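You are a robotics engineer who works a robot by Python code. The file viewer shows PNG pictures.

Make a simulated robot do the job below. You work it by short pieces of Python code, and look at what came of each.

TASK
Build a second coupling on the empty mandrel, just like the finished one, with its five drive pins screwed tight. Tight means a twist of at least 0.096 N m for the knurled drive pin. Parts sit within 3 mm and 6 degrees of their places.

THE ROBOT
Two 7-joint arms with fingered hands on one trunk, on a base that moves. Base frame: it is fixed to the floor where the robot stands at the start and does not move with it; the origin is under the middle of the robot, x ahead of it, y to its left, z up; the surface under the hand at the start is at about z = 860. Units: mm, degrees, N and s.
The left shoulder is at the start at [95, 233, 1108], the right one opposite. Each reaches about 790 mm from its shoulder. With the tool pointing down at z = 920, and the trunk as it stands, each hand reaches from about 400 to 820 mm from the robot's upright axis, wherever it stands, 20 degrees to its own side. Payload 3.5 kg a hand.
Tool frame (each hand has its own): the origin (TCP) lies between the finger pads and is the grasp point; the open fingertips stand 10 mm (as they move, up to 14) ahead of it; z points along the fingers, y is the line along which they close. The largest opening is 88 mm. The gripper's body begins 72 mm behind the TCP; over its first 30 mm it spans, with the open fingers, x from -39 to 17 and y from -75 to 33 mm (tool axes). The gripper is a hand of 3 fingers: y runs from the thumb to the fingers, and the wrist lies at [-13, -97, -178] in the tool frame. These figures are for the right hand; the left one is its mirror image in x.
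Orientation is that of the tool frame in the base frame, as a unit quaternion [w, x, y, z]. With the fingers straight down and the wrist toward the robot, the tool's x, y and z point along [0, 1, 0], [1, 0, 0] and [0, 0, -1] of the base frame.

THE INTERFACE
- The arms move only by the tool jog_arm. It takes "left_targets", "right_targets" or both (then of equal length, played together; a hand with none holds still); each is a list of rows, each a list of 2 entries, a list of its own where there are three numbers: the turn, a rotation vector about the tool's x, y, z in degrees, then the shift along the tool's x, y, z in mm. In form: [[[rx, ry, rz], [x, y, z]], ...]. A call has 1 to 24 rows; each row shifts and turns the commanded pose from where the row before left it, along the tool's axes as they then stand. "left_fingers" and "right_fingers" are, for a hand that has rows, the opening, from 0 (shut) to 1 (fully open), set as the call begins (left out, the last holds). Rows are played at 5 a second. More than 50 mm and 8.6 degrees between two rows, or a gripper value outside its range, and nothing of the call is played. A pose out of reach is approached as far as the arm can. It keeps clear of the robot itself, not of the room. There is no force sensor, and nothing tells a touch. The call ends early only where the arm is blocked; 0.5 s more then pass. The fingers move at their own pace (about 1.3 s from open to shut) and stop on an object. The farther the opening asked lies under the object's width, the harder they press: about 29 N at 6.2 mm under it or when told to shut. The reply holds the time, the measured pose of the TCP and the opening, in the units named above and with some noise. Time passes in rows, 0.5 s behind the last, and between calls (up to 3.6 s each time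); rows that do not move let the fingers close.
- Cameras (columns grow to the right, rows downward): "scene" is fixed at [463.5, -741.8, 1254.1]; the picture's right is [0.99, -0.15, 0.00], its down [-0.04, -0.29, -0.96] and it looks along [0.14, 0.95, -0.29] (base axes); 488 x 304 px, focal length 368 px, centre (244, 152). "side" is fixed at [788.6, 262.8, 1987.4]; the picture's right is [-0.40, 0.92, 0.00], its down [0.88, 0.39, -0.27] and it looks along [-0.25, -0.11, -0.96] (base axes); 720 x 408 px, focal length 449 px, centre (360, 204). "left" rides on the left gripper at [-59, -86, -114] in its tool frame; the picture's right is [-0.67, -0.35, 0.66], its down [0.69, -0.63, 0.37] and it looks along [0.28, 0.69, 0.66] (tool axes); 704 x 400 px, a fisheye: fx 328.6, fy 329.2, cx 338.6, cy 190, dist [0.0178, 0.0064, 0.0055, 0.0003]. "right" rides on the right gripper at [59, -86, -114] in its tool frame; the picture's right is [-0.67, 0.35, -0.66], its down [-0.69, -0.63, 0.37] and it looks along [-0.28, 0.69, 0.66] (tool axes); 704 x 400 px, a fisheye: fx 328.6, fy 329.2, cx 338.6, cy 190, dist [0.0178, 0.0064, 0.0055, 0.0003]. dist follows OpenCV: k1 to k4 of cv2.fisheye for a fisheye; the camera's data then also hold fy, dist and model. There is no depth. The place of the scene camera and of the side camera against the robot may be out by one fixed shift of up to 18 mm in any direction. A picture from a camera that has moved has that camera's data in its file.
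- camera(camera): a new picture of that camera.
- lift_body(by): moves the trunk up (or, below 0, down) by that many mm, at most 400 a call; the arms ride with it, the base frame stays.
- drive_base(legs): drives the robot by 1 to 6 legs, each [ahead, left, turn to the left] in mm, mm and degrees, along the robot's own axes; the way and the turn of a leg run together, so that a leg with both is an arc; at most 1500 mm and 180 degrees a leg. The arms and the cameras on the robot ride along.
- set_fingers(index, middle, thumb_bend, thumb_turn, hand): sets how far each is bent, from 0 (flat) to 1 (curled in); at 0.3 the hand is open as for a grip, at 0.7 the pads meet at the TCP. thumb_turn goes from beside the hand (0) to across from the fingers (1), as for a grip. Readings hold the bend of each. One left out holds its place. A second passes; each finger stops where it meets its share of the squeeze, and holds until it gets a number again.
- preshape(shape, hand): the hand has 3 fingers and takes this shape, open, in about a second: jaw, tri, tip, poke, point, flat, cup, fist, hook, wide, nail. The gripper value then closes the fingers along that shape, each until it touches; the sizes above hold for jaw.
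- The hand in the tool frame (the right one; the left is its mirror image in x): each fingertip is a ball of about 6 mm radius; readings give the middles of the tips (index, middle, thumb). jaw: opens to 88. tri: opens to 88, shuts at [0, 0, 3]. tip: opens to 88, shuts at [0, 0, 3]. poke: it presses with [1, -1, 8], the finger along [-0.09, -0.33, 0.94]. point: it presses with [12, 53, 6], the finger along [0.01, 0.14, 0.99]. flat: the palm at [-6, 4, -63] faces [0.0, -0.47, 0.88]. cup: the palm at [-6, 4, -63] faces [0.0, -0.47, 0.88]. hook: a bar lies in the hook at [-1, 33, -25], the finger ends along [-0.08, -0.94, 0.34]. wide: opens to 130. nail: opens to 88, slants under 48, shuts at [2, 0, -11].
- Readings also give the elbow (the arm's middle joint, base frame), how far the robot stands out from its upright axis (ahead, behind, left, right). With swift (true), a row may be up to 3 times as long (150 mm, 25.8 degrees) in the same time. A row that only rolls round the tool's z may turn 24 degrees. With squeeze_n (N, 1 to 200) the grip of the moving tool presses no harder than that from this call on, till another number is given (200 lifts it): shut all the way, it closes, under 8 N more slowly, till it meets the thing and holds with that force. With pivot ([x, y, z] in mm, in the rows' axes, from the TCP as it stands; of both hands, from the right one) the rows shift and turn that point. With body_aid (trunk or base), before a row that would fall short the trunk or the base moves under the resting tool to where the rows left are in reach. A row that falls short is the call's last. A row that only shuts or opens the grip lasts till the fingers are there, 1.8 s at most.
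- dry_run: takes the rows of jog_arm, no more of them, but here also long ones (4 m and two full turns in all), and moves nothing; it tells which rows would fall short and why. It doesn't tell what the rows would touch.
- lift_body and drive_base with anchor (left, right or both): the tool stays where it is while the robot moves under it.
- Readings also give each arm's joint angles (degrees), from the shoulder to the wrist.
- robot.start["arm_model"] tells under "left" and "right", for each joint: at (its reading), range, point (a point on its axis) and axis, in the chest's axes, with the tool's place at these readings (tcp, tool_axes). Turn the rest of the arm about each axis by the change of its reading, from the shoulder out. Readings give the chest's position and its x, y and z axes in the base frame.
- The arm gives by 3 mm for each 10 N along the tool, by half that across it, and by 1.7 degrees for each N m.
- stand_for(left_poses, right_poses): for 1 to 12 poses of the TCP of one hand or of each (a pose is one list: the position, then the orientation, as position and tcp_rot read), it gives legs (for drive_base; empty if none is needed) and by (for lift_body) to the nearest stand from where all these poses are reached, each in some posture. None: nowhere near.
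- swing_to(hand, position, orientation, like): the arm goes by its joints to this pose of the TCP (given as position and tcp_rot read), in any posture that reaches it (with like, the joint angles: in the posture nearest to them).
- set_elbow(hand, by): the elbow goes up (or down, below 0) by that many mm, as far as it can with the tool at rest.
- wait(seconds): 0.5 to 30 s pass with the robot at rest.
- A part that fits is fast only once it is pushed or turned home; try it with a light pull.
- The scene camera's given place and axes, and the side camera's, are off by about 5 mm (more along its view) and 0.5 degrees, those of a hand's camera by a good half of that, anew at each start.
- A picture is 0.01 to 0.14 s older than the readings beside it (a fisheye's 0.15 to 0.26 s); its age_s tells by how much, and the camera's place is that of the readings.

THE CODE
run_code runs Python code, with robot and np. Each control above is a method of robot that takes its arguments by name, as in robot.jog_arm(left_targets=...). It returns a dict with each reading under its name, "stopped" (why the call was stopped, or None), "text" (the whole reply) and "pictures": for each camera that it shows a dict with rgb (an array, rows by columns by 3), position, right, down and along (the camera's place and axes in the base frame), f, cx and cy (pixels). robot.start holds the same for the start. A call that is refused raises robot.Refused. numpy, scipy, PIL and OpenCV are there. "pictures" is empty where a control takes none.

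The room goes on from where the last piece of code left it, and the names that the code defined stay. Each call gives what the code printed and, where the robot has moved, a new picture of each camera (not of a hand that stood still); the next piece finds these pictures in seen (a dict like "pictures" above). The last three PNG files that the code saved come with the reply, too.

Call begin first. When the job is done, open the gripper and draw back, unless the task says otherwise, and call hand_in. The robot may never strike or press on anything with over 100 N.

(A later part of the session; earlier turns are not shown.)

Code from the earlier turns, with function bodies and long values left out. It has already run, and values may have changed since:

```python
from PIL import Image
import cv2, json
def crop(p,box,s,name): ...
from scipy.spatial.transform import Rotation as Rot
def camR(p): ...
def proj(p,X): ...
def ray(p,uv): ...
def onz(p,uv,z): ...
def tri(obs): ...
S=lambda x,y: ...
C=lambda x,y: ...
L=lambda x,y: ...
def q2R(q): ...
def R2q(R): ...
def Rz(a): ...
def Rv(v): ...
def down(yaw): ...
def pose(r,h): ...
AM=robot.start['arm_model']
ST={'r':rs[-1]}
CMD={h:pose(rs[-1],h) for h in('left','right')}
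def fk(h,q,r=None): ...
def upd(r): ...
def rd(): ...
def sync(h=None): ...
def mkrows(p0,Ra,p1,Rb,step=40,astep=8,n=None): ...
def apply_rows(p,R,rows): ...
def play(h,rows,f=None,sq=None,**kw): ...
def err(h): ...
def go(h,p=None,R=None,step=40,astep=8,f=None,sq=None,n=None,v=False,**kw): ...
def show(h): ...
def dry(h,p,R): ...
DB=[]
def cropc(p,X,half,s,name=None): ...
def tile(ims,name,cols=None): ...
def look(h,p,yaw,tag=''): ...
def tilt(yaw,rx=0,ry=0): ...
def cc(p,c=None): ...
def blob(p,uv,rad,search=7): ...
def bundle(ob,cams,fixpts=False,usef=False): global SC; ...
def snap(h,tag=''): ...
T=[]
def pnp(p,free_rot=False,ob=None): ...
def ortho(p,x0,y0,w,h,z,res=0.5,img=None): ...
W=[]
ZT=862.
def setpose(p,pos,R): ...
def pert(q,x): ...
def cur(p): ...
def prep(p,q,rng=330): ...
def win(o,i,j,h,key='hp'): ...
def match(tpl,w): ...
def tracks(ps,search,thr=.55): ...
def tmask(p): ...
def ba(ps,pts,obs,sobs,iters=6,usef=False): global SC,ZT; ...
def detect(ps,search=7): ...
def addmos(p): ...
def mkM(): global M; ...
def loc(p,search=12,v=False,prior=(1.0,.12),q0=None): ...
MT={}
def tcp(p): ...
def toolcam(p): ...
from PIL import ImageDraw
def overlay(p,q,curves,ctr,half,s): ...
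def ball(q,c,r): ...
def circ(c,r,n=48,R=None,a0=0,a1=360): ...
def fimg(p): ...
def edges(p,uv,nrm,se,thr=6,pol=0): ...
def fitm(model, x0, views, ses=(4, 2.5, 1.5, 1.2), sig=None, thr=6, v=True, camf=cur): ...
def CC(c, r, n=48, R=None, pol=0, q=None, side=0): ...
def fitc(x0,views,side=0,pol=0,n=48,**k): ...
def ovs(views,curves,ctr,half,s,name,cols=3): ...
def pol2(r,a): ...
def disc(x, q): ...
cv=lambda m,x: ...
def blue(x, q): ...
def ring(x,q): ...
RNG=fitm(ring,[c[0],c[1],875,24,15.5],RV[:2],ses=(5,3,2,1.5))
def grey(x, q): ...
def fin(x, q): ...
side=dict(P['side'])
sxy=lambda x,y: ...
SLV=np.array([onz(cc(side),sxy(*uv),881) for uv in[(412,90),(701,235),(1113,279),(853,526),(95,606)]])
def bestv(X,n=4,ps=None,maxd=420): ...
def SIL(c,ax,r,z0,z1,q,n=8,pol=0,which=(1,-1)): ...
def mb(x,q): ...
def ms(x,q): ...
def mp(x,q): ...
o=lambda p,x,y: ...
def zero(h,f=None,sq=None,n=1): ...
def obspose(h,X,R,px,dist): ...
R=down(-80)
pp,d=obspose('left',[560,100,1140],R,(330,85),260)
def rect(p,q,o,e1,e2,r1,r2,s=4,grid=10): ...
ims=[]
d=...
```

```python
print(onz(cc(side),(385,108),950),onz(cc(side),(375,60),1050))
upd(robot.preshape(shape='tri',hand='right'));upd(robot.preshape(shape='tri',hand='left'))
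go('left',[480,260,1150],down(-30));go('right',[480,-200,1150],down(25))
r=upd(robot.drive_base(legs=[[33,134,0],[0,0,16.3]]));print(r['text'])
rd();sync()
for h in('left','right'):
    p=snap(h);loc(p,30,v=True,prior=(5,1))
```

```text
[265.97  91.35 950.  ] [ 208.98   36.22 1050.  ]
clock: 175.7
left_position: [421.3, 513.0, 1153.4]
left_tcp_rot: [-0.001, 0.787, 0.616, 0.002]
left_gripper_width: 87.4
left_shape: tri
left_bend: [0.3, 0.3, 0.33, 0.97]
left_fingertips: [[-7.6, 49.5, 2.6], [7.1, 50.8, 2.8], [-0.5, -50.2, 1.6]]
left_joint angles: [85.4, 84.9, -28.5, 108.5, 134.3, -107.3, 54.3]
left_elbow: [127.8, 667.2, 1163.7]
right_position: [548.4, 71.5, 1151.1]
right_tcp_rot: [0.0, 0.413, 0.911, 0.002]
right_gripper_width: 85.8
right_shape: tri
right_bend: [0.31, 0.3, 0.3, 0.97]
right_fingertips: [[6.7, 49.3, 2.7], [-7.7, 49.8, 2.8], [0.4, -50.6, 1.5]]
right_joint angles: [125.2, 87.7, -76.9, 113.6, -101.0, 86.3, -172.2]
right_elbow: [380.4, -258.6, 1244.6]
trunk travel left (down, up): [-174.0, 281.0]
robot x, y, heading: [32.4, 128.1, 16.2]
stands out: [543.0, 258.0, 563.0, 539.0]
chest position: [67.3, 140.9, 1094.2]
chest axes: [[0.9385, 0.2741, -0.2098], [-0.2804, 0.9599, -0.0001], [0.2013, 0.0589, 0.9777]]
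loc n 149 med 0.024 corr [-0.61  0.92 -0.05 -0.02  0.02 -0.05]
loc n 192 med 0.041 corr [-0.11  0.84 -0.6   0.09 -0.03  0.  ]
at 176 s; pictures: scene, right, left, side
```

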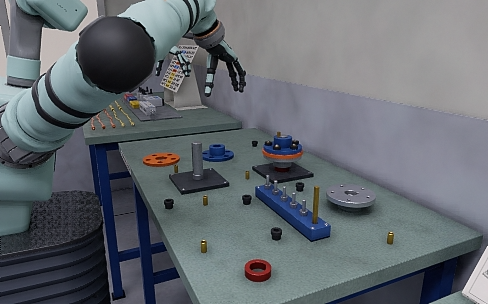

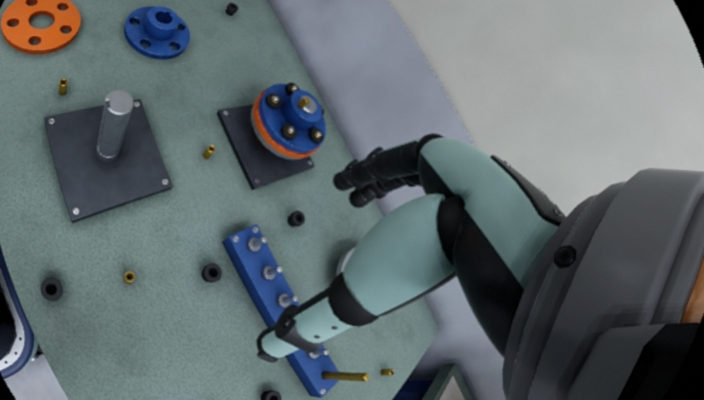

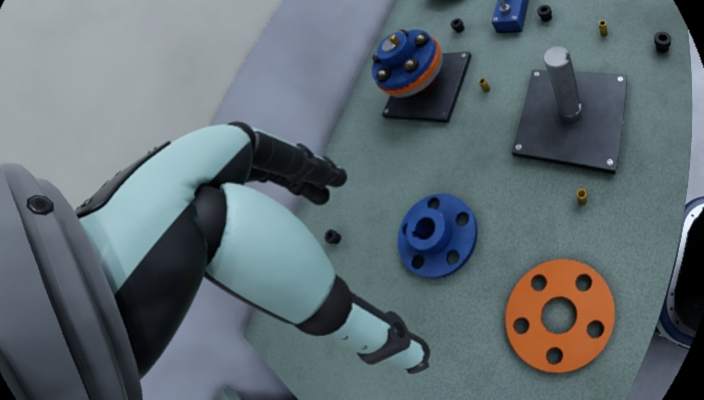

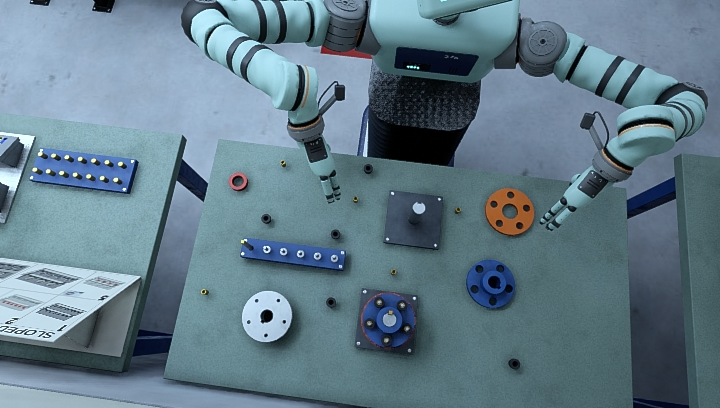

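```python
sc=seen['scene'];sd=dict(seen['side']);sd['cam']='side'
print(tri([(cc(sd),(459,128)),(sc,(88,192))]),tri([(cc(sd),(381,122)),(sc,(101,222))]))
def fkj(h,q):
    m=AM[h];R=np.eye(3);t=np.zeros(3);ax=[];pt=[]
    for i in range(7):
        a=np.array(m['axis'][i]);a=a/np.linalg.norm(a);p=np.array(m['point'][i]);ax.append(R@a);pt.append(R@p+t)
        th=np.radians(q[i]-m['at'][i]);K=np.array([[0,-a[2],a[1]],[a[2],0,-a[0]],[-a[1],a[0],0]]);Ri=np.eye(3)+np.sin(th)*K+(1-np.cos(th))*K@K
        t=t+R@(p-Ri@p);R=R@Ri
    return R@np.array(m['tcp'])+t,R@np.array(m['tool_axes']).T,np.array(ax),np.array(pt)
def ik(h,p,R,q0,dz=0,it=60,chest=None):
    r=ST['r'];Rc=np.array(r['chest axes']).T;pc=np.array(r['chest position'])+[0,0,dz]
    if chest is not None:pc,Rc=chest
    p=Rc.T@(np.array(p)-pc);R=Rc.T@R;q=np.array(q0,float);lo,hi=np.array(AM[h]['range']).T
    for k in range(it):
        x,Rx,ax,pt=fkj(h,q);e=np.r_[(p-x)/200,cv2.Rodrigues(R@Rx.T)[0].ravel()]
        J=np.vstack([np.cross(ax,x-pt).T/200,ax.T]);Ji=J.T@np.linalg.inv(J@J.T+1e-3*np.eye(6))
        g=np.exp(-(q-lo)/15)-np.exp(-(hi-q)/15);g=np.clip(g,-1,1)*(.3 if k<it-8 else 0)
        dq=np.degrees(Ji@e+(np.eye(7)-Ji@J)@g);dq*=min(1,20/np.abs(dq).max());q=np.clip(q+dq,lo,hi)
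    x,Rx,ax,pt=fkj(h,q);ok=np.linalg.norm(p-x)<1 and np.linalg.norm(cv2.Rodrigues(R@Rx.T)[0])<.01
    return q,(np.minimum(q-lo,hi-q).min() if ok else -1),pc+Rc@pt[3]
HD=16.2
QN={'right':[90,60,-50,90,-110,90,-70],'left':[70,60,-20,90,110,-100,40]}
for h,name,p in(('right','mand',[486,266,940]),('left','mand',[486,266,940]),('right','grey',[830,36,900]),('right','farslv',[863,-134,880]),('left','farbush',[717,612,880]),('right','ring',[576,-194,870]),('right','key',[721,-76,965])):
    for dz in(-80,0,100,200):
        print(h,name,dz,[(y,int(ik(h,p,down(HD+y),QN[h],dz,40)[1])) for y in range(-120,121,30)])
```

```text
(array([172.89, 286.85, 831.93]), [array([ 0.9, -2.5]), array([2.5, 0.9])]) (array([250.15,  79.97, 839.65]), [array([ 0.5, -1.5]), array([1.9, 0.6])])
right mand -80 [(-120, 21), (-90, 30), (-60, 33), (-30, 36), (0, 30), (30, 27), (60, 0), (90, -1), (120, 52)]
right mand 0 [(-120, 29), (-90, 37), (-60, 41), (-30, 35), (0, 27), (30, 25), (60, 13), (90, -1), (120, 54)]
right mand 100 [(-120, 32), (-90, 34), (-60, 38), (-30, 30), (0, 19), (30, 13), (60, 29), (90, -1), (120, 50)]
right mand 200 [(-120, 24), (-90, 27), (-60, 31), (-30, 25), (0, 11), (30, -1), (60, 22), (90, -1), (120, 48)]
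left mand -80 [(-120, 17), (-90, 38), (-60, 33), (-30, 27), (0, 29), (30, 17), (60, 7), (90, -1), (120, -1)]
left mand 0 [(-120, 27), (-90, 42), (-60, 30), (-30, 24), (0, 26), (30, 11), (60, 6), (90, -1), (120, -1)]
left mand 100 [(-120, 39), (-90, 44), (-60, 33), (-30, 27), (0, 29), (30, 2), (60, 3), (90, -1), (120, -1)]
left mand 200 [(-120, 44), (-90, 49), (-60, 42), (-30, 36), (0, 38), (30, 21), (60, -1), (90, -1), (120, -1)]
right grey -80 [(-120, -1), (-90, -1), (-60, 22), (-30, 29), (0, -1), (30, -1), (60, -1), (90, -1), (120, -1)]
right grey 0 [(-120, -1), (-90, -1), (-60, 24), (-30, 37), (0, 1), (30, -1), (60, -1), (90, -1), (120, -1)]
right grey 100 [(-120, -1), (-90, -1), (-60, -1), (-30, 40), (0, 2), (30, -1), (60, -1), (90, -1), (120, -1)]
right grey 200 [(-120, -1), (-90, -1), (-60, -1), (-30, -1), (0, -1), (30, -1), (60, -1), (90, -1), (120, -1)]
right farslv -80 [(-120, -1), (-90, -1), (-60, -1), (-30, 5), (0, -1), (30, -1), (60, -1), (90, -1), (120, -1)]
right farslv 0 [(-120, -1), (-90, -1), (-60, -1), (-30, 10), (0, -1), (30, -1), (60, -1), (90, -1), (120, -1)]
right farslv 100 [(-120, -1), (-90, -1), (-60, -1), (-30, -1), (0, -1), (30, -1), (60, -1), (90, -1), (120, -1)]
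right farslv 200 [(-120, -1), (-90, -1), (-60, -1), (-30, -1), (0, -1), (30, -1), (60, -1), (90, -1), (120, -1)]
left farbush -80 [(-120, -1), (-90, -1), (-60, -1), (-30, -1), (0, -1), (30, -1), (60, -1), (90, -1), (120, -1)]
left farbush 0 [(-120, -1), (-90, -1), (-60, -1), (-30, -1), (0, -1), (30, -1), (60, -1), (90, -1), (120, -1)]
left farbush 100 [(-120, -1), (-90, -1), (-60, -1), (-30, -1), (0, -1), (30, -1), (60, -1), (90, -1), (120, -1)]
left farbush 200 [(-120, -1), (-90, -1), (-60, -1), (-30, -1), (0, -1), (30, -1), (60, -1), (90, -1), (120, -1)]
right ring -80 [(-120, 25), (-90, 14), (-60, 17), (-30, 16), (0, 4), (30, -1), (60, -1), (90, -1), (120, 33)]
right ring 0 [(-120, 27), (-90, 15), (-60, 11), (-30, 17), (0, 24), (30, -1), (60, -1), (90, -1), (120, 44)]
right ring 100 [(-120, 28), (-90, 15), (-60, 1), (-30, 1), (0, 20), (30, -1), (60, -1), (90, -1), (120, 54)]
right ring 200 [(-120, 30), (-90, 16), (-60, -1), (-30, -1), (0, 15), (30, -1), (60, -1), (90, -1), (120, 46)]
right key -80 [(-120, 22), (-90, 31), (-60, 29), (-30, 31), (0, 0), (30, -1), (60, -1), (90, -1), (120, -1)]
right key 0 [(-120, 29), (-90, 32), (-60, 28), (-30, 30), (0, 9), (30, -1), (60, -1), (90, -1), (120, -1)]
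right key 100 [(-120, 35), (-90, 32), (-60, 25), (-30, 24), (0, 20), (30, -1), (60, -1), (90, -1), (120, -1)]
right key 200 [(-120, 37), (-90, 33), (-60, 24), (-30, 17), (0, 32), (30, -1), (60, -1), (90, -1), (120, -1)]
at 176 s; pictures: none, as the robot has not moved
```

```python
def see(h,tag='',search=12):
    p=snap(h,tag);loc(p,search);return p
def rerr(Rt,R): return Rot.from_matrix(Rt@R.T).as_rotvec(degrees=True)
LAST={}
def servo(h,p,R,off=(0,0,0),tol=.4,atol=.3,it=5,v=True,ztol=None,gain=1.):
    # bring the tool point `off` to p by vision
    p=np.array(p,float);off=np.array(off,float);ztol=ztol or tol*1.5
    for k in range(it+1):
        s=see(h);a,Ra=tcp(s);e=p-(a+Ra@off);w=rerr(R,Ra);LAST[h]=s
        if s['n']<6 or (np.hypot(*e[:2])<tol and abs(e[2])<ztol and np.linalg.norm(w)<atol) or k==it:break
        if np.linalg.norm(e)>15: print('servo: large error',e);break
        p0,Rc=CMD[h];Rn=Rv(w*gain)@Rc if np.linalg.norm(w)>atol*.6 else Rc
        go(h,p0+Rc@off+e*gain-Rn@off,Rn,n=2)
    if v:print('servo',h,k,'e',e,'w',w,'n',s['n'])
    return s
def goto(h,p,R,off=(0,0,0),**k): return go(h,np.array(p,float)-R@np.array(off,float),R,**k)
def info(h):
    r=ST['r'];print(h,'w',r[h+'_gripper_width'],'tips',r[h+'_fingertips'],'q',r[h+'_joint angles'],'elbow',r[h+'_elbow'])
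for y in(-60,-30,0,30):
    R=tilt(HD+y,0,45);print(y,[ik('right',p,R,QN['right'])[1:] for p in([576,-194,868],[486,266,880],[486,266,1000])])
Rr=tilt(HD-10,0,45);print(dry('right',[576,-194,960],Rr))
```

```text
-60 [(-1, array([ 265.91, -341.24, 1207.1 ])), (np.float64(19.201812171050676), array([ 396.04,  110.26, 1244.59])), (np.float64(21.11141880228881), array([ 399.71,   33.75, 1305.96]))]
-30 [(np.float64(28.825267144852788), array([ 261.1 , -346.95, 1196.69])), (-1, array([ 380.48,  100.44, 1277.83])), (np.float64(5.622599873466783), array([ 431.31,  -57.13, 1292.94]))]
0 [(-1, array([ 237.89, -350.24,  967.67])), (-1, array([ 449.11, -176.96,  984.28])), (np.float64(13.74348382875408), array([ 472.76, -174.6 , 1122.26]))]
30 [(-1, array([ 347.46, -312.36,  998.94])), (np.float64(33.82740976846431), array([ 468.71, -175.64, 1049.6 ])), (np.float64(30.345953672024336), array([ 471.29, -179.36, 1085.99]))]
right hand would fall short: row 5, 6, 7, 8 (row 5: joint 7 at its end (1 is at the shoulder); short by 18.0 mm and 3.0 degrees; another posture of the arm reaches the last pose; with body_aid the robot looks for a place from which the rows are in reach)
right fingertips at the last pose, as now bent (base frame): [[624.0, -181.0, 964.0], [627.0, -190.0, 952.0], [527.0, -197.0, 959.0]]
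at 176 s; pictures: scene, side
```

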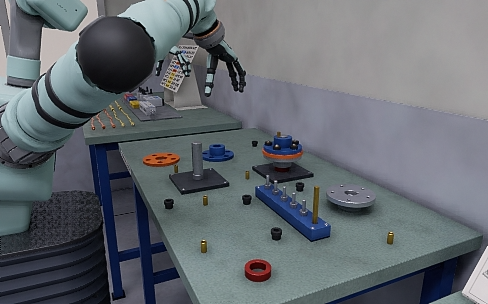

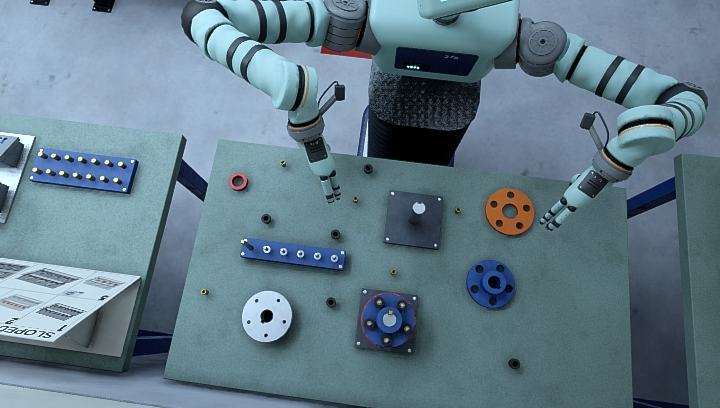

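```python
QB={'right':[90,60,-50,90,70,-90,50],'left':[70,60,-20,90,-70,100,-120]}
for h,name,p,ty in(('right','mand',[486,266,940],0),('right','mand45',[486,266,880],45),('right','grey',[830,36,900],0),('right','ring45',[576,-194,868],45),('right','key',[721,-76,965],0),('right','pin',[662,125,895],0),('left','mand',[486,266,940],0)):
    for dz in(0,100):
        print(h,name,dz,[(y,int(ik(h,p,tilt(HD+y,0,ty),QB[h],dz,40)[1])) for y in range(-120,121,30)])
for y in(-30,0,30,60):print(y,ik('right',[486,266,940],down(HD+y),QB['right']),ik('right',[486,266,940],down(HD+y),QN['right']))
```

```text
right mand 0 [(-120, -1), (-90, -1), (-60, 6), (-30, 12), (0, 27), (30, 25), (60, 31), (90, 42), (120, 25)]
right mand 100 [(-120, -1), (-90, -1), (-60, 3), (-30, 2), (0, 30), (30, 28), (60, 33), (90, 44), (120, 35)]
right mand45 0 [(-120, -1), (-90, -1), (-60, 12), (-30, 15), (0, 18), (30, 34), (60, 36), (90, 17), (120, -1)]
right mand45 100 [(-120, -1), (-90, -1), (-60, 17), (-30, 26), (0, 29), (30, 44), (60, 40), (90, 28), (120, -1)]
right grey 0 [(-120, -1), (-90, -1), (-60, 24), (-30, 48), (0, 48), (30, 26), (60, -1), (90, -1), (120, -1)]
right grey 100 [(-120, -1), (-90, -1), (-60, -1), (-30, 39), (0, 40), (30, -1), (60, -1), (90, -1), (120, -1)]
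right ring45 0 [(-120, 15), (-90, 8), (-60, 0), (-30, 26), (0, -1), (30, 12), (60, -1), (90, -1), (120, -1)]
right ring45 100 [(-120, 24), (-90, 20), (-60, 26), (-30, 37), (0, 31), (30, 22), (60, -1), (90, -1), (120, -1)]
right key 0 [(-120, -1), (-90, 13), (-60, 38), (-30, 48), (0, 51), (30, 46), (60, 31), (90, 19), (120, -1)]
right key 100 [(-120, 0), (-90, 8), (-60, 39), (-30, 49), (0, 52), (30, 53), (60, 36), (90, 28), (120, -1)]
right pin 0 [(-120, -1), (-90, 2), (-60, 11), (-30, 43), (0, 42), (30, 47), (60, 51), (90, 33), (120, 19)]
right pin 100 [(-120, -1), (-90, 1), (-60, 11), (-30, 48), (0, 47), (30, 52), (60, 58), (90, 39), (120, 27)]
left mand 0 [(-120, -1), (-90, -1), (-60, 12), (-30, 24), (0, 26), (30, 33), (60, 42), (90, 37), (120, 30)]
left mand 100 [(-120, -1), (-90, -1), (-60, 28), (-30, 12), (0, 18), (30, 29), (60, 37), (90, 36), (120, 34)]
-30 (array([ 136.76,   27.44, -111.08,  106.4 ,  114.71,  -88.64,  158.49]), np.float64(13.50636740149514), array([ 418.24,   40.39, 1278.49])) (array([ 129.29,   29.84, -103.  ,  106.57, -127.43,   99.77,  -78.82]), np.float64(36.5701090804921), array([ 441.55,   26.88, 1249.48]))
0 (array([ 103.83,   39.33,  -77.67,  116.2 ,   94.58, -110.16,  135.87]), np.float64(27.79515700766764), array([ 489.34,  -43.91, 1143.82])) (array([ 126.7 ,   39.31, -102.42,  116.21, -134.18,   81.98,  -92.86]), np.float64(27.794921602197647), array([ 455.72,  -22.94, 1247.08]))
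30 (array([ 86.09,  42.5 , -59.75, 118.4 ,  85.48, -99.03,  91.88]), np.float64(25.599839182840554), array([ 490.08,  -88.83, 1067.9 ])) (array([ 117.12,   49.08,  -95.52,  118.86, -133.41,   64.89, -119.44]), np.float64(25.143373413621873), array([ 473.54,  -80.27, 1212.38]))
60 (array([ 80.07,  44.21, -52.56, 112.86,  94.61, -83.86,  46.4 ]), np.float64(31.141357133475992), array([ 484.81, -109.14, 1045.81])) (array([ 122.78,   52.08, -105.96,  113.39, -101.22,   34.46, -156.54]), np.float64(15.462098080192675), array([ 463.19,  -92.96, 1235.65]))
at 176 s; pictures: none, as the robot has not moved
```

```python
r=upd(robot.lift_body(by=80));rd();sync();print(ST['r']['chest position'],ST['r']['chest axes'],ST['r']['right_position'])
pp=[580,-60,1200];R=down(HD+10);q,m,el=ik('right',pp,R,QB['right']);print(q,m,el)
try:
    r=upd(robot.swing_to(hand='right',position=pp,orientation=R2q(R),like=[float(x) for x in q]));print(r['stopped']);CMD['right']=(np.array(pp,float),R);rd();show('right');info('right')
except robot.Refused as e:print(e)
Rr=tilt(HD-10,0,45);print(dry('right',[576,-194,960],Rr));print(dry('right',[576,-194,866],Rr))
```

```text
[38.2, 132.5, 1176.8] [[0.9542, 0.278, -0.1107], [-0.2798, 0.9601, -0.0003], [0.1062, 0.0312, 0.9938]] [546.6, 72.2, 1230.1]
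[ 73.1   92.77 -34.28 107.98 122.24 -96.88  57.7 ] 36.02039426276545 [ 334.54 -315.74 1255.42]
None
right pos [579.9, -60.7, 1199.9] err [-0.1 -0.7 -0.1] [0.02 0.26 0.04] w 85.8 q [74.6, 94.2, -36.5, 108.5, 122.8, -95.4, 57.1]
right w 85.8 tips [[6.7, 49.3, 2.7], [-7.7, 49.8, 2.8], [0.4, -50.6, 1.5]] q [74.6, 94.2, -36.5, 108.5, 122.8, -95.4, 57.1] elbow [327.7, -319.1, 1261.6]
every row is in reach
right fingertips at the last pose, as now bent (base frame): [[624.0, -182.0, 963.0], [626.0, -192.0, 952.0], [526.0, -199.0, 959.0]]
every row is in reach
right fingertips at the last pose, as now bent (base frame): [[624.0, -182.0, 869.0], [626.0, -192.0, 858.0], [526.0, -199.0, 865.0]]
at 184 s; pictures: scene, right, left, side
```

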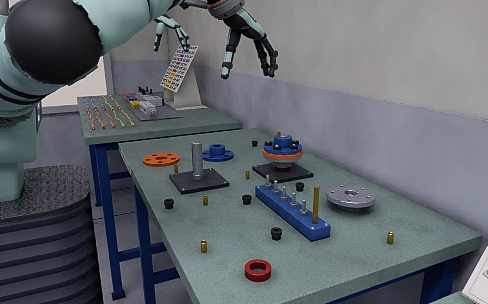

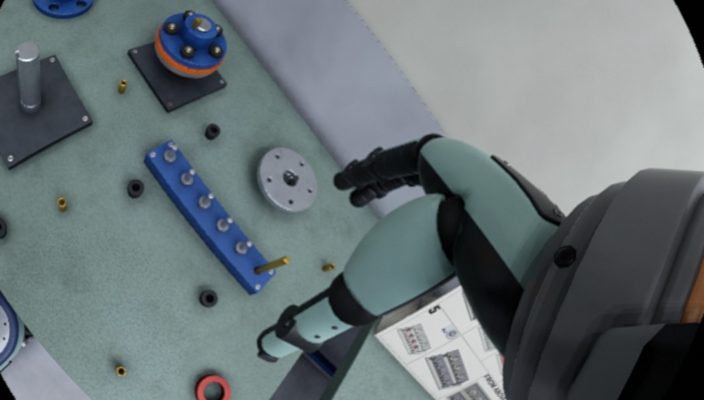

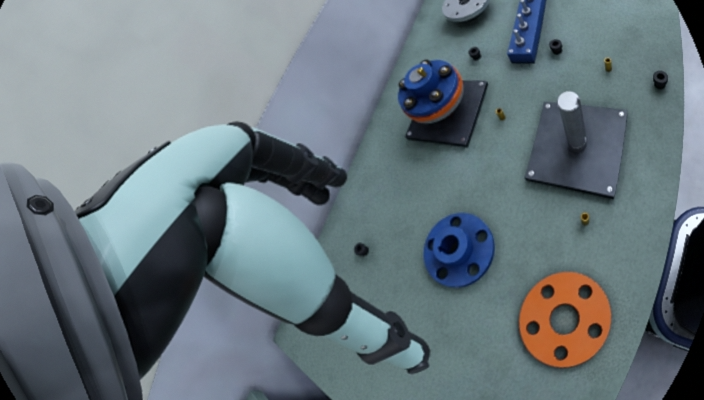

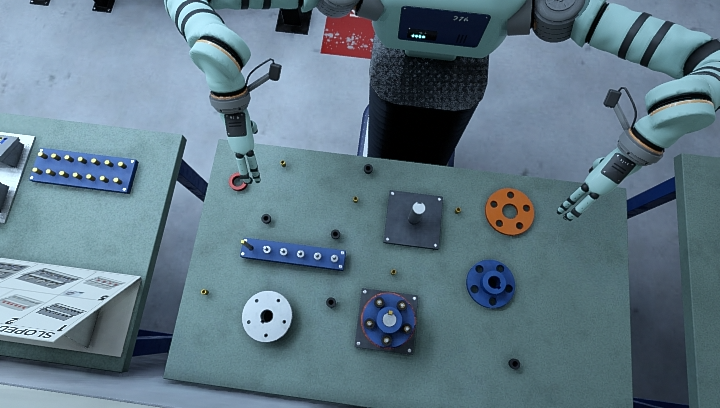

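```python
upd(robot.preshape(shape='tip',hand='right'))
OFF=np.array([0.3,0,3.2]);Rr=tilt(HD-10,0,42)
goto('right',[*RNG[:2],1000],Rr,OFF,f=.76,sq=15);info('right')
goto('right',[*RNG[:2],900],Rr,OFF,step=20);info('right')
s=servo('right',[*RNG[:2],900],Rr,OFF)
x=fitm(ring,RNG,[s,W[0]],ses=(3,2,1.5))
overlay(s,cur(s),cv(ring,RNG),RNG[:3],90,5).save('a.png')
```

```text
right w 73.3 tips [[0.8, 36.9, 4.6], [-8.0, -2.3, -40.0], [-0.3, -39.0, 3.6]] q [-5.7, 66.6, 26.6, 96.8, 122.3, -73.6, 35.4] elbow [213.5, -360.7, 1060.7]
right w 67.6 tips [[1.0, 39.0, 3.0], [-7.6, -3.2, -39.9], [-0.1, -40.7, 3.4]] q [-2.8, 54.3, 19.9, 90.0, 114.4, -70.8, 23.3] elbow [204.6, -329.0, 1006.8]
servo right 5 e [-1.15 -0.34 -0.02] w [0.11 0.1  0.1 ] n 164
fit [ 576.07 -194.21  873.21   23.83   15.15] n 75 med 0.1 sd [0.17 0.06 0.49 0.11 0.06]
at 193 s; pictures: scene, right, side, a.png
```

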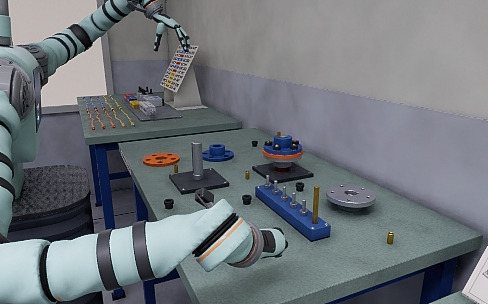

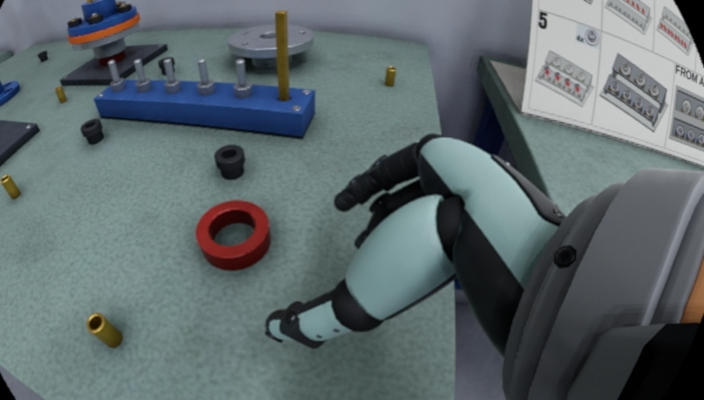

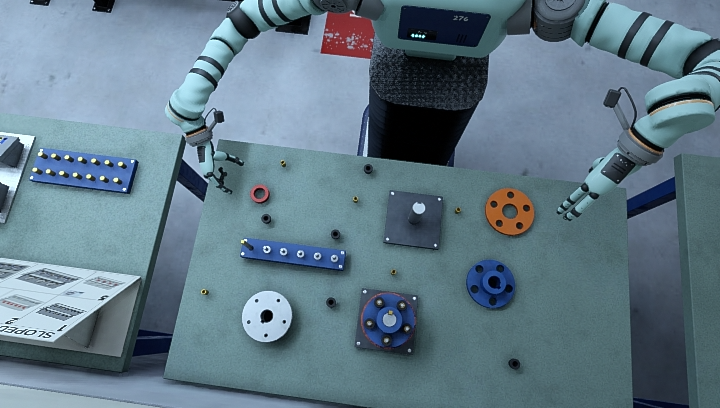

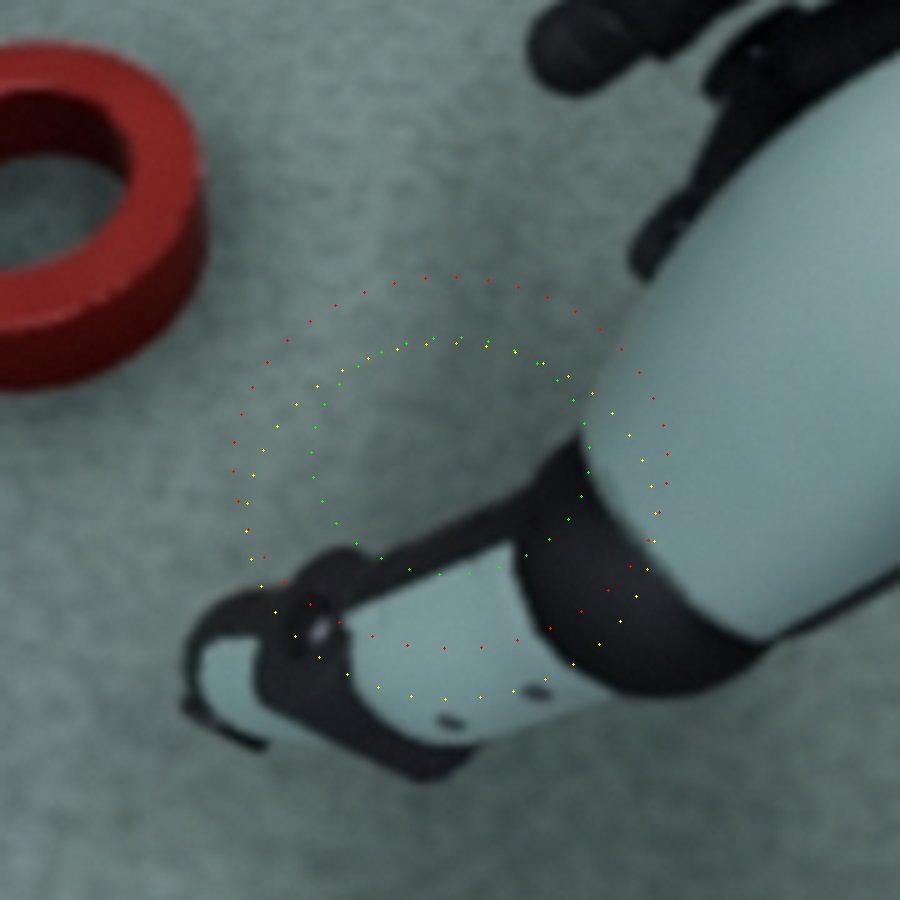

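```python
for p in DB[-6:]:
    a,Ra=tcp(p);print(p['id'],p['n'],a+Ra@OFF,p['tp'],p['r']['clock'],p['r']['right_fingertips'],p['r']['right_joint angles'],p['r']['stopped'])
tile([Image.fromarray(p['rgb']) for p in DB[-6:]],'a.png',2)
print(CMD['right'][0],onz(cur(s),(233,226),873))
```

```text
72 179 [ 579.1  -193.59  899.26] [ 578.5 -195.3  901.8] 189.1 [[1.0, 39.0, 3.0], [-7.6, -3.2, -39.9], [-0.1, -40.7, 3.4]] [-2.8, 54.3, 19.9, 90.0, 114.4, -70.8, 23.3] None
73 165 [ 576.41 -194.    900.69] [ 575.4 -195.5  904.3] 190.1 [[1.0, 39.0, 3.0], [-8.3, -3.3, -40.3], [-0.1, -40.7, 3.4]] [-3.7, 54.5, 20.4, 91.1, 114.5, -70.6, 23.7] None
74 160 [ 574.57 -194.79  901.01] [ 572.2 -197.1  902.1] 190.6 [[1.0, 39.0, 3.0], [-8.3, -3.3, -40.3], [-0.1, -40.7, 3.4]] [-3.9, 54.4, 20.5, 91.0, 114.6, -70.6, 23.4] None
75 162 [ 574.17 -195.04  899.7 ] [ 572.8 -193.7  902.9] 191.2 [[1.0, 39.0, 3.0], [-8.3, -3.3, -40.3], [-0.1, -40.7, 3.4]] [-3.8, 54.3, 20.3, 91.0, 114.4, -70.5, 23.4] None
76 160 [ 576.82 -193.5   898.88] [ 576.6 -194.5  900.1] 191.9 [[1.0, 39.0, 3.0], [-6.6, -3.2, -40.1], [-0.1, -40.7, 3.4]] [-3.3, 54.3, 19.9, 91.0, 113.3, -69.9, 23.8] None
77 164 [ 577.18 -193.83  900.02] [ 576.9 -196.4  901.9] 192.8 [[1.0, 39.0, 3.0], [-6.6, -3.2, -40.1], [-0.1, -40.7, 3.4]] [-3.3, 54.4, 20.2, 90.6, 114.5, -70.6, 23.2] None
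[ 575.37 -196.46  902.65] [ 584.4  -127.24  873.  ]
at 193 s; pictures: a.png
```

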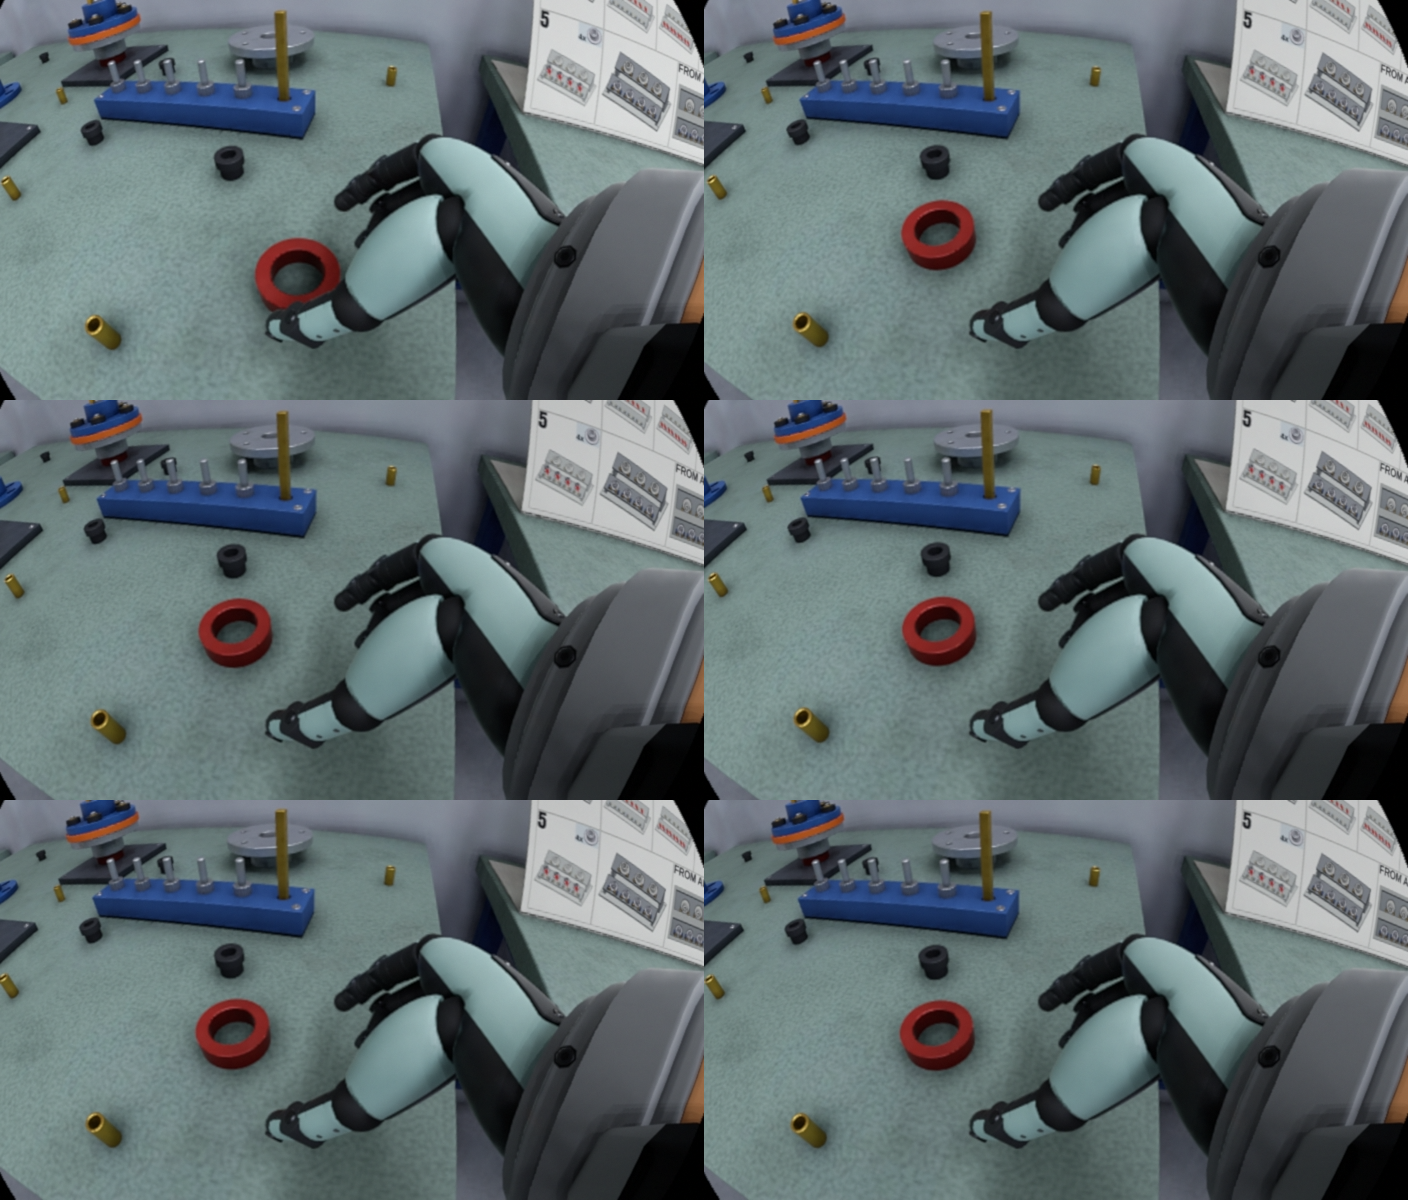

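```python
p=DB[72];print(p['age_s'],DB[73]['age_s'])
a=overlay(p,cur(p),cv(ring,RNG),RNG[:3],90,4)
c=onz(cur(s),(233,226),873)
R2=fitm(ring,[c[0],c[1],873.2,23.83,15.2],[DB[73],DB[75],DB[77]],ses=(8,5,3,2,1.5),sig=[9,9,.3,.2,.2])
b=overlay(s,cur(s),cv(ring,R2),R2[:3],90,4);tile([a,b],'a.png')
print(ST['r']['text'])
```

```text
0.213 0.217
fit [ 583.38 -126.66  872.97   23.84   15.08] n 207 med 0.09 sd [0.06 0.07 0.12 0.05 0.04]
clock: 192.8
left_position: [420.8, 511.1, 1230.7]
left_tcp_rot: [0.002, 0.788, 0.616, 0.003]
left_gripper_width: 87.4
left_shape: tri
left_bend: [0.3, 0.3, 0.33, 0.97]
left_fingertips: [[-7.6, 49.5, 2.6], [7.1, 50.8, 2.8], [-0.5, -50.2, 1.6]]
left_joint angles: [87.2, 83.3, -42.0, 103.7, 130.4, -98.3, 46.4]
left_elbow: [99.3, 657.3, 1269.3]
right_position: [576.9, -196.4, 901.9]
right_tcp_rot: [-0.269, 0.622, 0.695, 0.24]
right_gripper_width: 67.6
right_shape: tip
right_bend: [0.39, 0.93, 0.38, 1.0]
right_fingertips: [[1.0, 39.0, 3.0], [-6.6, -3.2, -40.1], [-0.1, -40.7, 3.4]]
right_joint angles: [-3.3, 54.4, 20.2, 90.6, 114.5, -70.6, 23.2]
right_elbow: [203.0, -329.2, 1007.2]
right joints allow a turn about the tool's z of: [130.0, -70.0]
trunk travel left (down, up): [-254.0, 201.0]
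robot x, y, heading: [32.4, 128.1, 16.1]
stands out: [541.0, 258.0, 554.0, 630.0]
chest position: [37.4, 130.9, 1179.3]
chest axes: [[0.9543, 0.2782, -0.1088], [-0.2798, 0.9601, 0.0005], [0.1046, 0.0299, 0.9941]]
at 193 s; pictures: a.png
```

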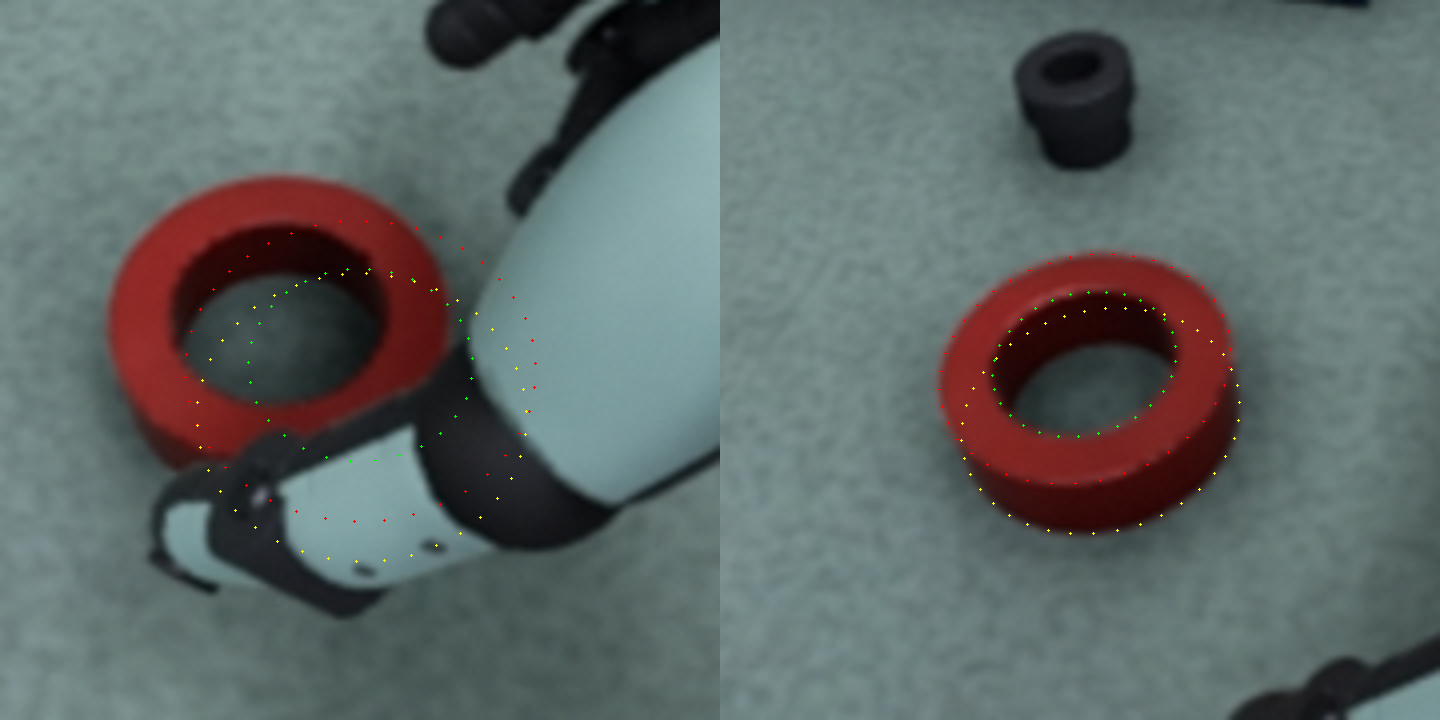

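```python
def see(h,tag='',search=12,wait=True):
    if wait: rd()
    p=snap(h,tag);loc(p,search);return p
RNG0=RNG.copy();RNG=R2
for z in(890,880,872,868):
    goto('right',[576,-194,z],Rr,OFF,step=4);s=see('right');a,Ra=tcp(s);print(z,a+Ra@OFF,rerr(Rr,Ra),ST['r']['right_fingertips'])
Image.fromarray(s['rgb']).resize((1408,800),Image.BICUBIC).save('a.png')
goto('right',[576,-194,920],Rr,OFF,step=15)
```

```text
890 [ 576.87 -194.73  889.16] [-0.12  0.03 -0.11] [[1.0, 39.0, 3.0], [-6.6, -3.2, -40.1], [-0.1, -40.7, 3.4]]
880 [ 577.16 -194.1   879.93] [-0.11  0.02 -0.11] [[1.0, 39.0, 3.0], [-7.7, -3.5, -39.7], [-0.1, -40.7, 3.4]]
872 [ 577.22 -193.9   871.96] [-0.12  0.03 -0.12] [[1.0, 39.0, 3.0], [-7.4, -2.6, -40.1], [-0.1, -40.7, 3.4]]
868 [ 577.23 -193.95  867.35] [-0.13  0.02 -0.11] [[1.0, 39.0, 3.0], [-8.4, -3.5, -39.5], [-0.1, -40.7, 3.4]]
at 199 s; pictures: scene, right, side, a.png
```

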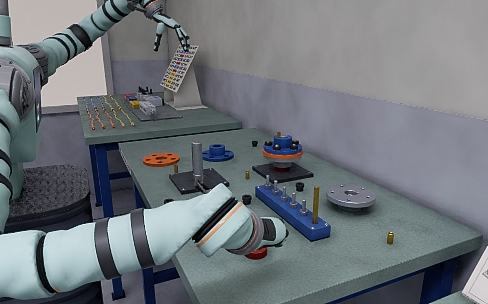

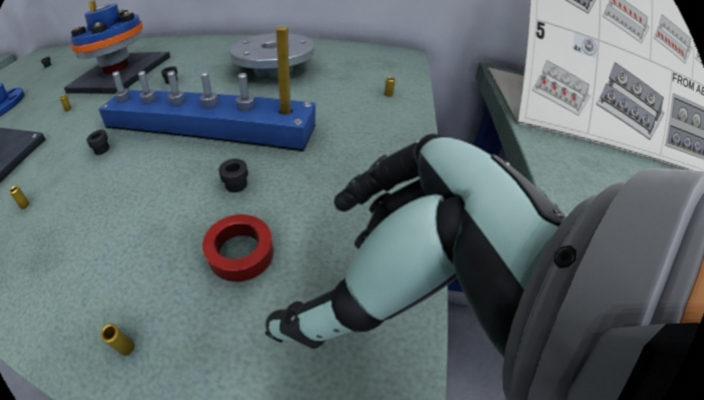

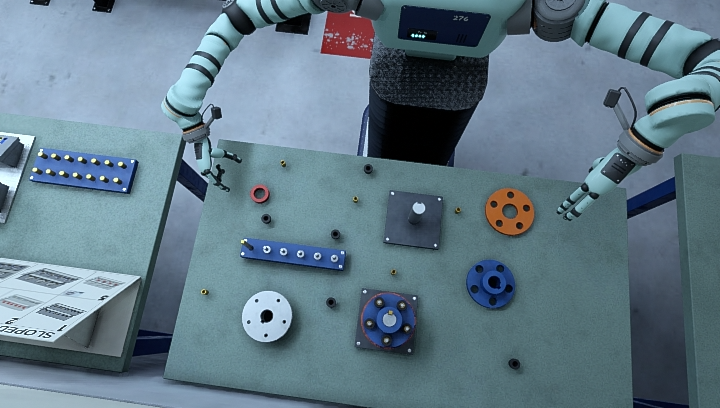

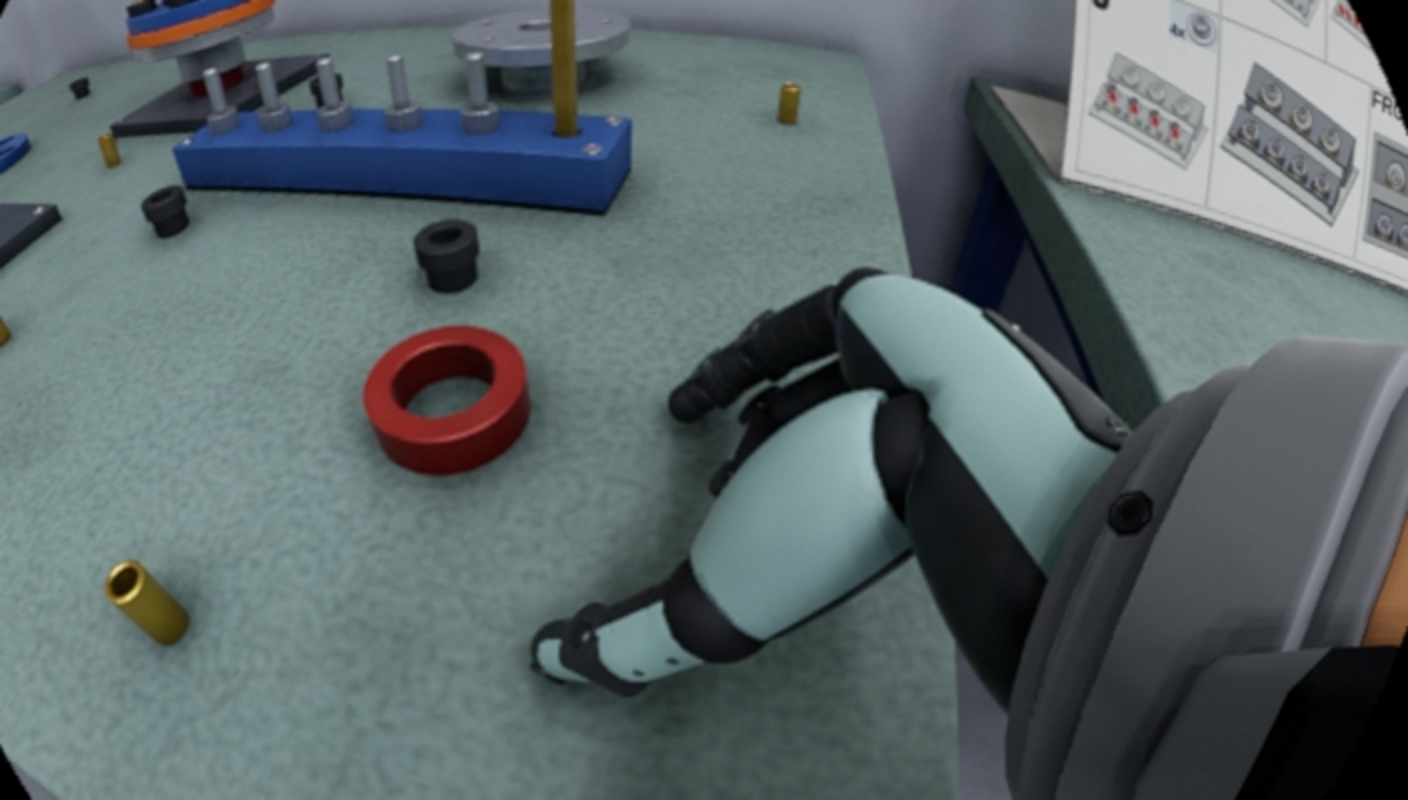

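```python
goto('right',[*RNG[:2],920],Rr,OFF,step=15)
goto('right',[*RNG[:2],885],Rr,OFF,step=6)
s=servo('right',[*RNG[:2],885],Rr,OFF,tol=.7,it=3)
x=fitm(ring,RNG,[s],ses=(5,3,2,1.5),sig=[9,9,.1,.1,.1])
if np.linalg.norm(x[:2]-RNG[:2])<1.5:
    p0=CMD['right'][0];go('right',p0-[0,0,18],step=4);s=servo('right',[*RNG[:2],866.8],Rr,OFF,tol=.8,it=2)
    zero('right',0.45,12);zero('right',0,12,n=3);info('right')
    s1=see('right');go('right',CMD['right'][0]+[0,0,20],step=5);s2=see('right');info('right')
    tile([overlay(p,cur(p),cv(ring,x),(310,250),90,4) for p in(s1,s2)],'a.png')
```

```text
servo right 3 e [-0.15  0.1   0.64] w [-0.1   0.01 -0.09] n 138
fit [ 583.37 -126.66  872.98   23.85   15.07] n 47 med 0.09 sd [0.08 0.08 0.12 0.06 0.05]
servo right 2 e [-0.32 -0.13 -0.01] w [-0.08 -0.15 -0.14] n 143
right w 42.1 tips [[0.1, 27.4, 3.7], [-7.1, -2.1, -47.8], [1.3, -27.6, 1.7]] q [0.3, 50.2, 10.9, 95.2, 102.3, -62.0, 28.0] elbow [215.8, -310.6, 982.7]
right w 41.7 tips [[0.1, 27.4, 3.7], [-7.2, -2.0, -50.0], [1.3, -27.6, 1.7]] q [0.4, 52.0, 12.3, 97.3, 102.9, -63.7, 31.6] elbow [221.8, -317.1, 990.7]
at 216 s; pictures: scene, right, side, a.png
```

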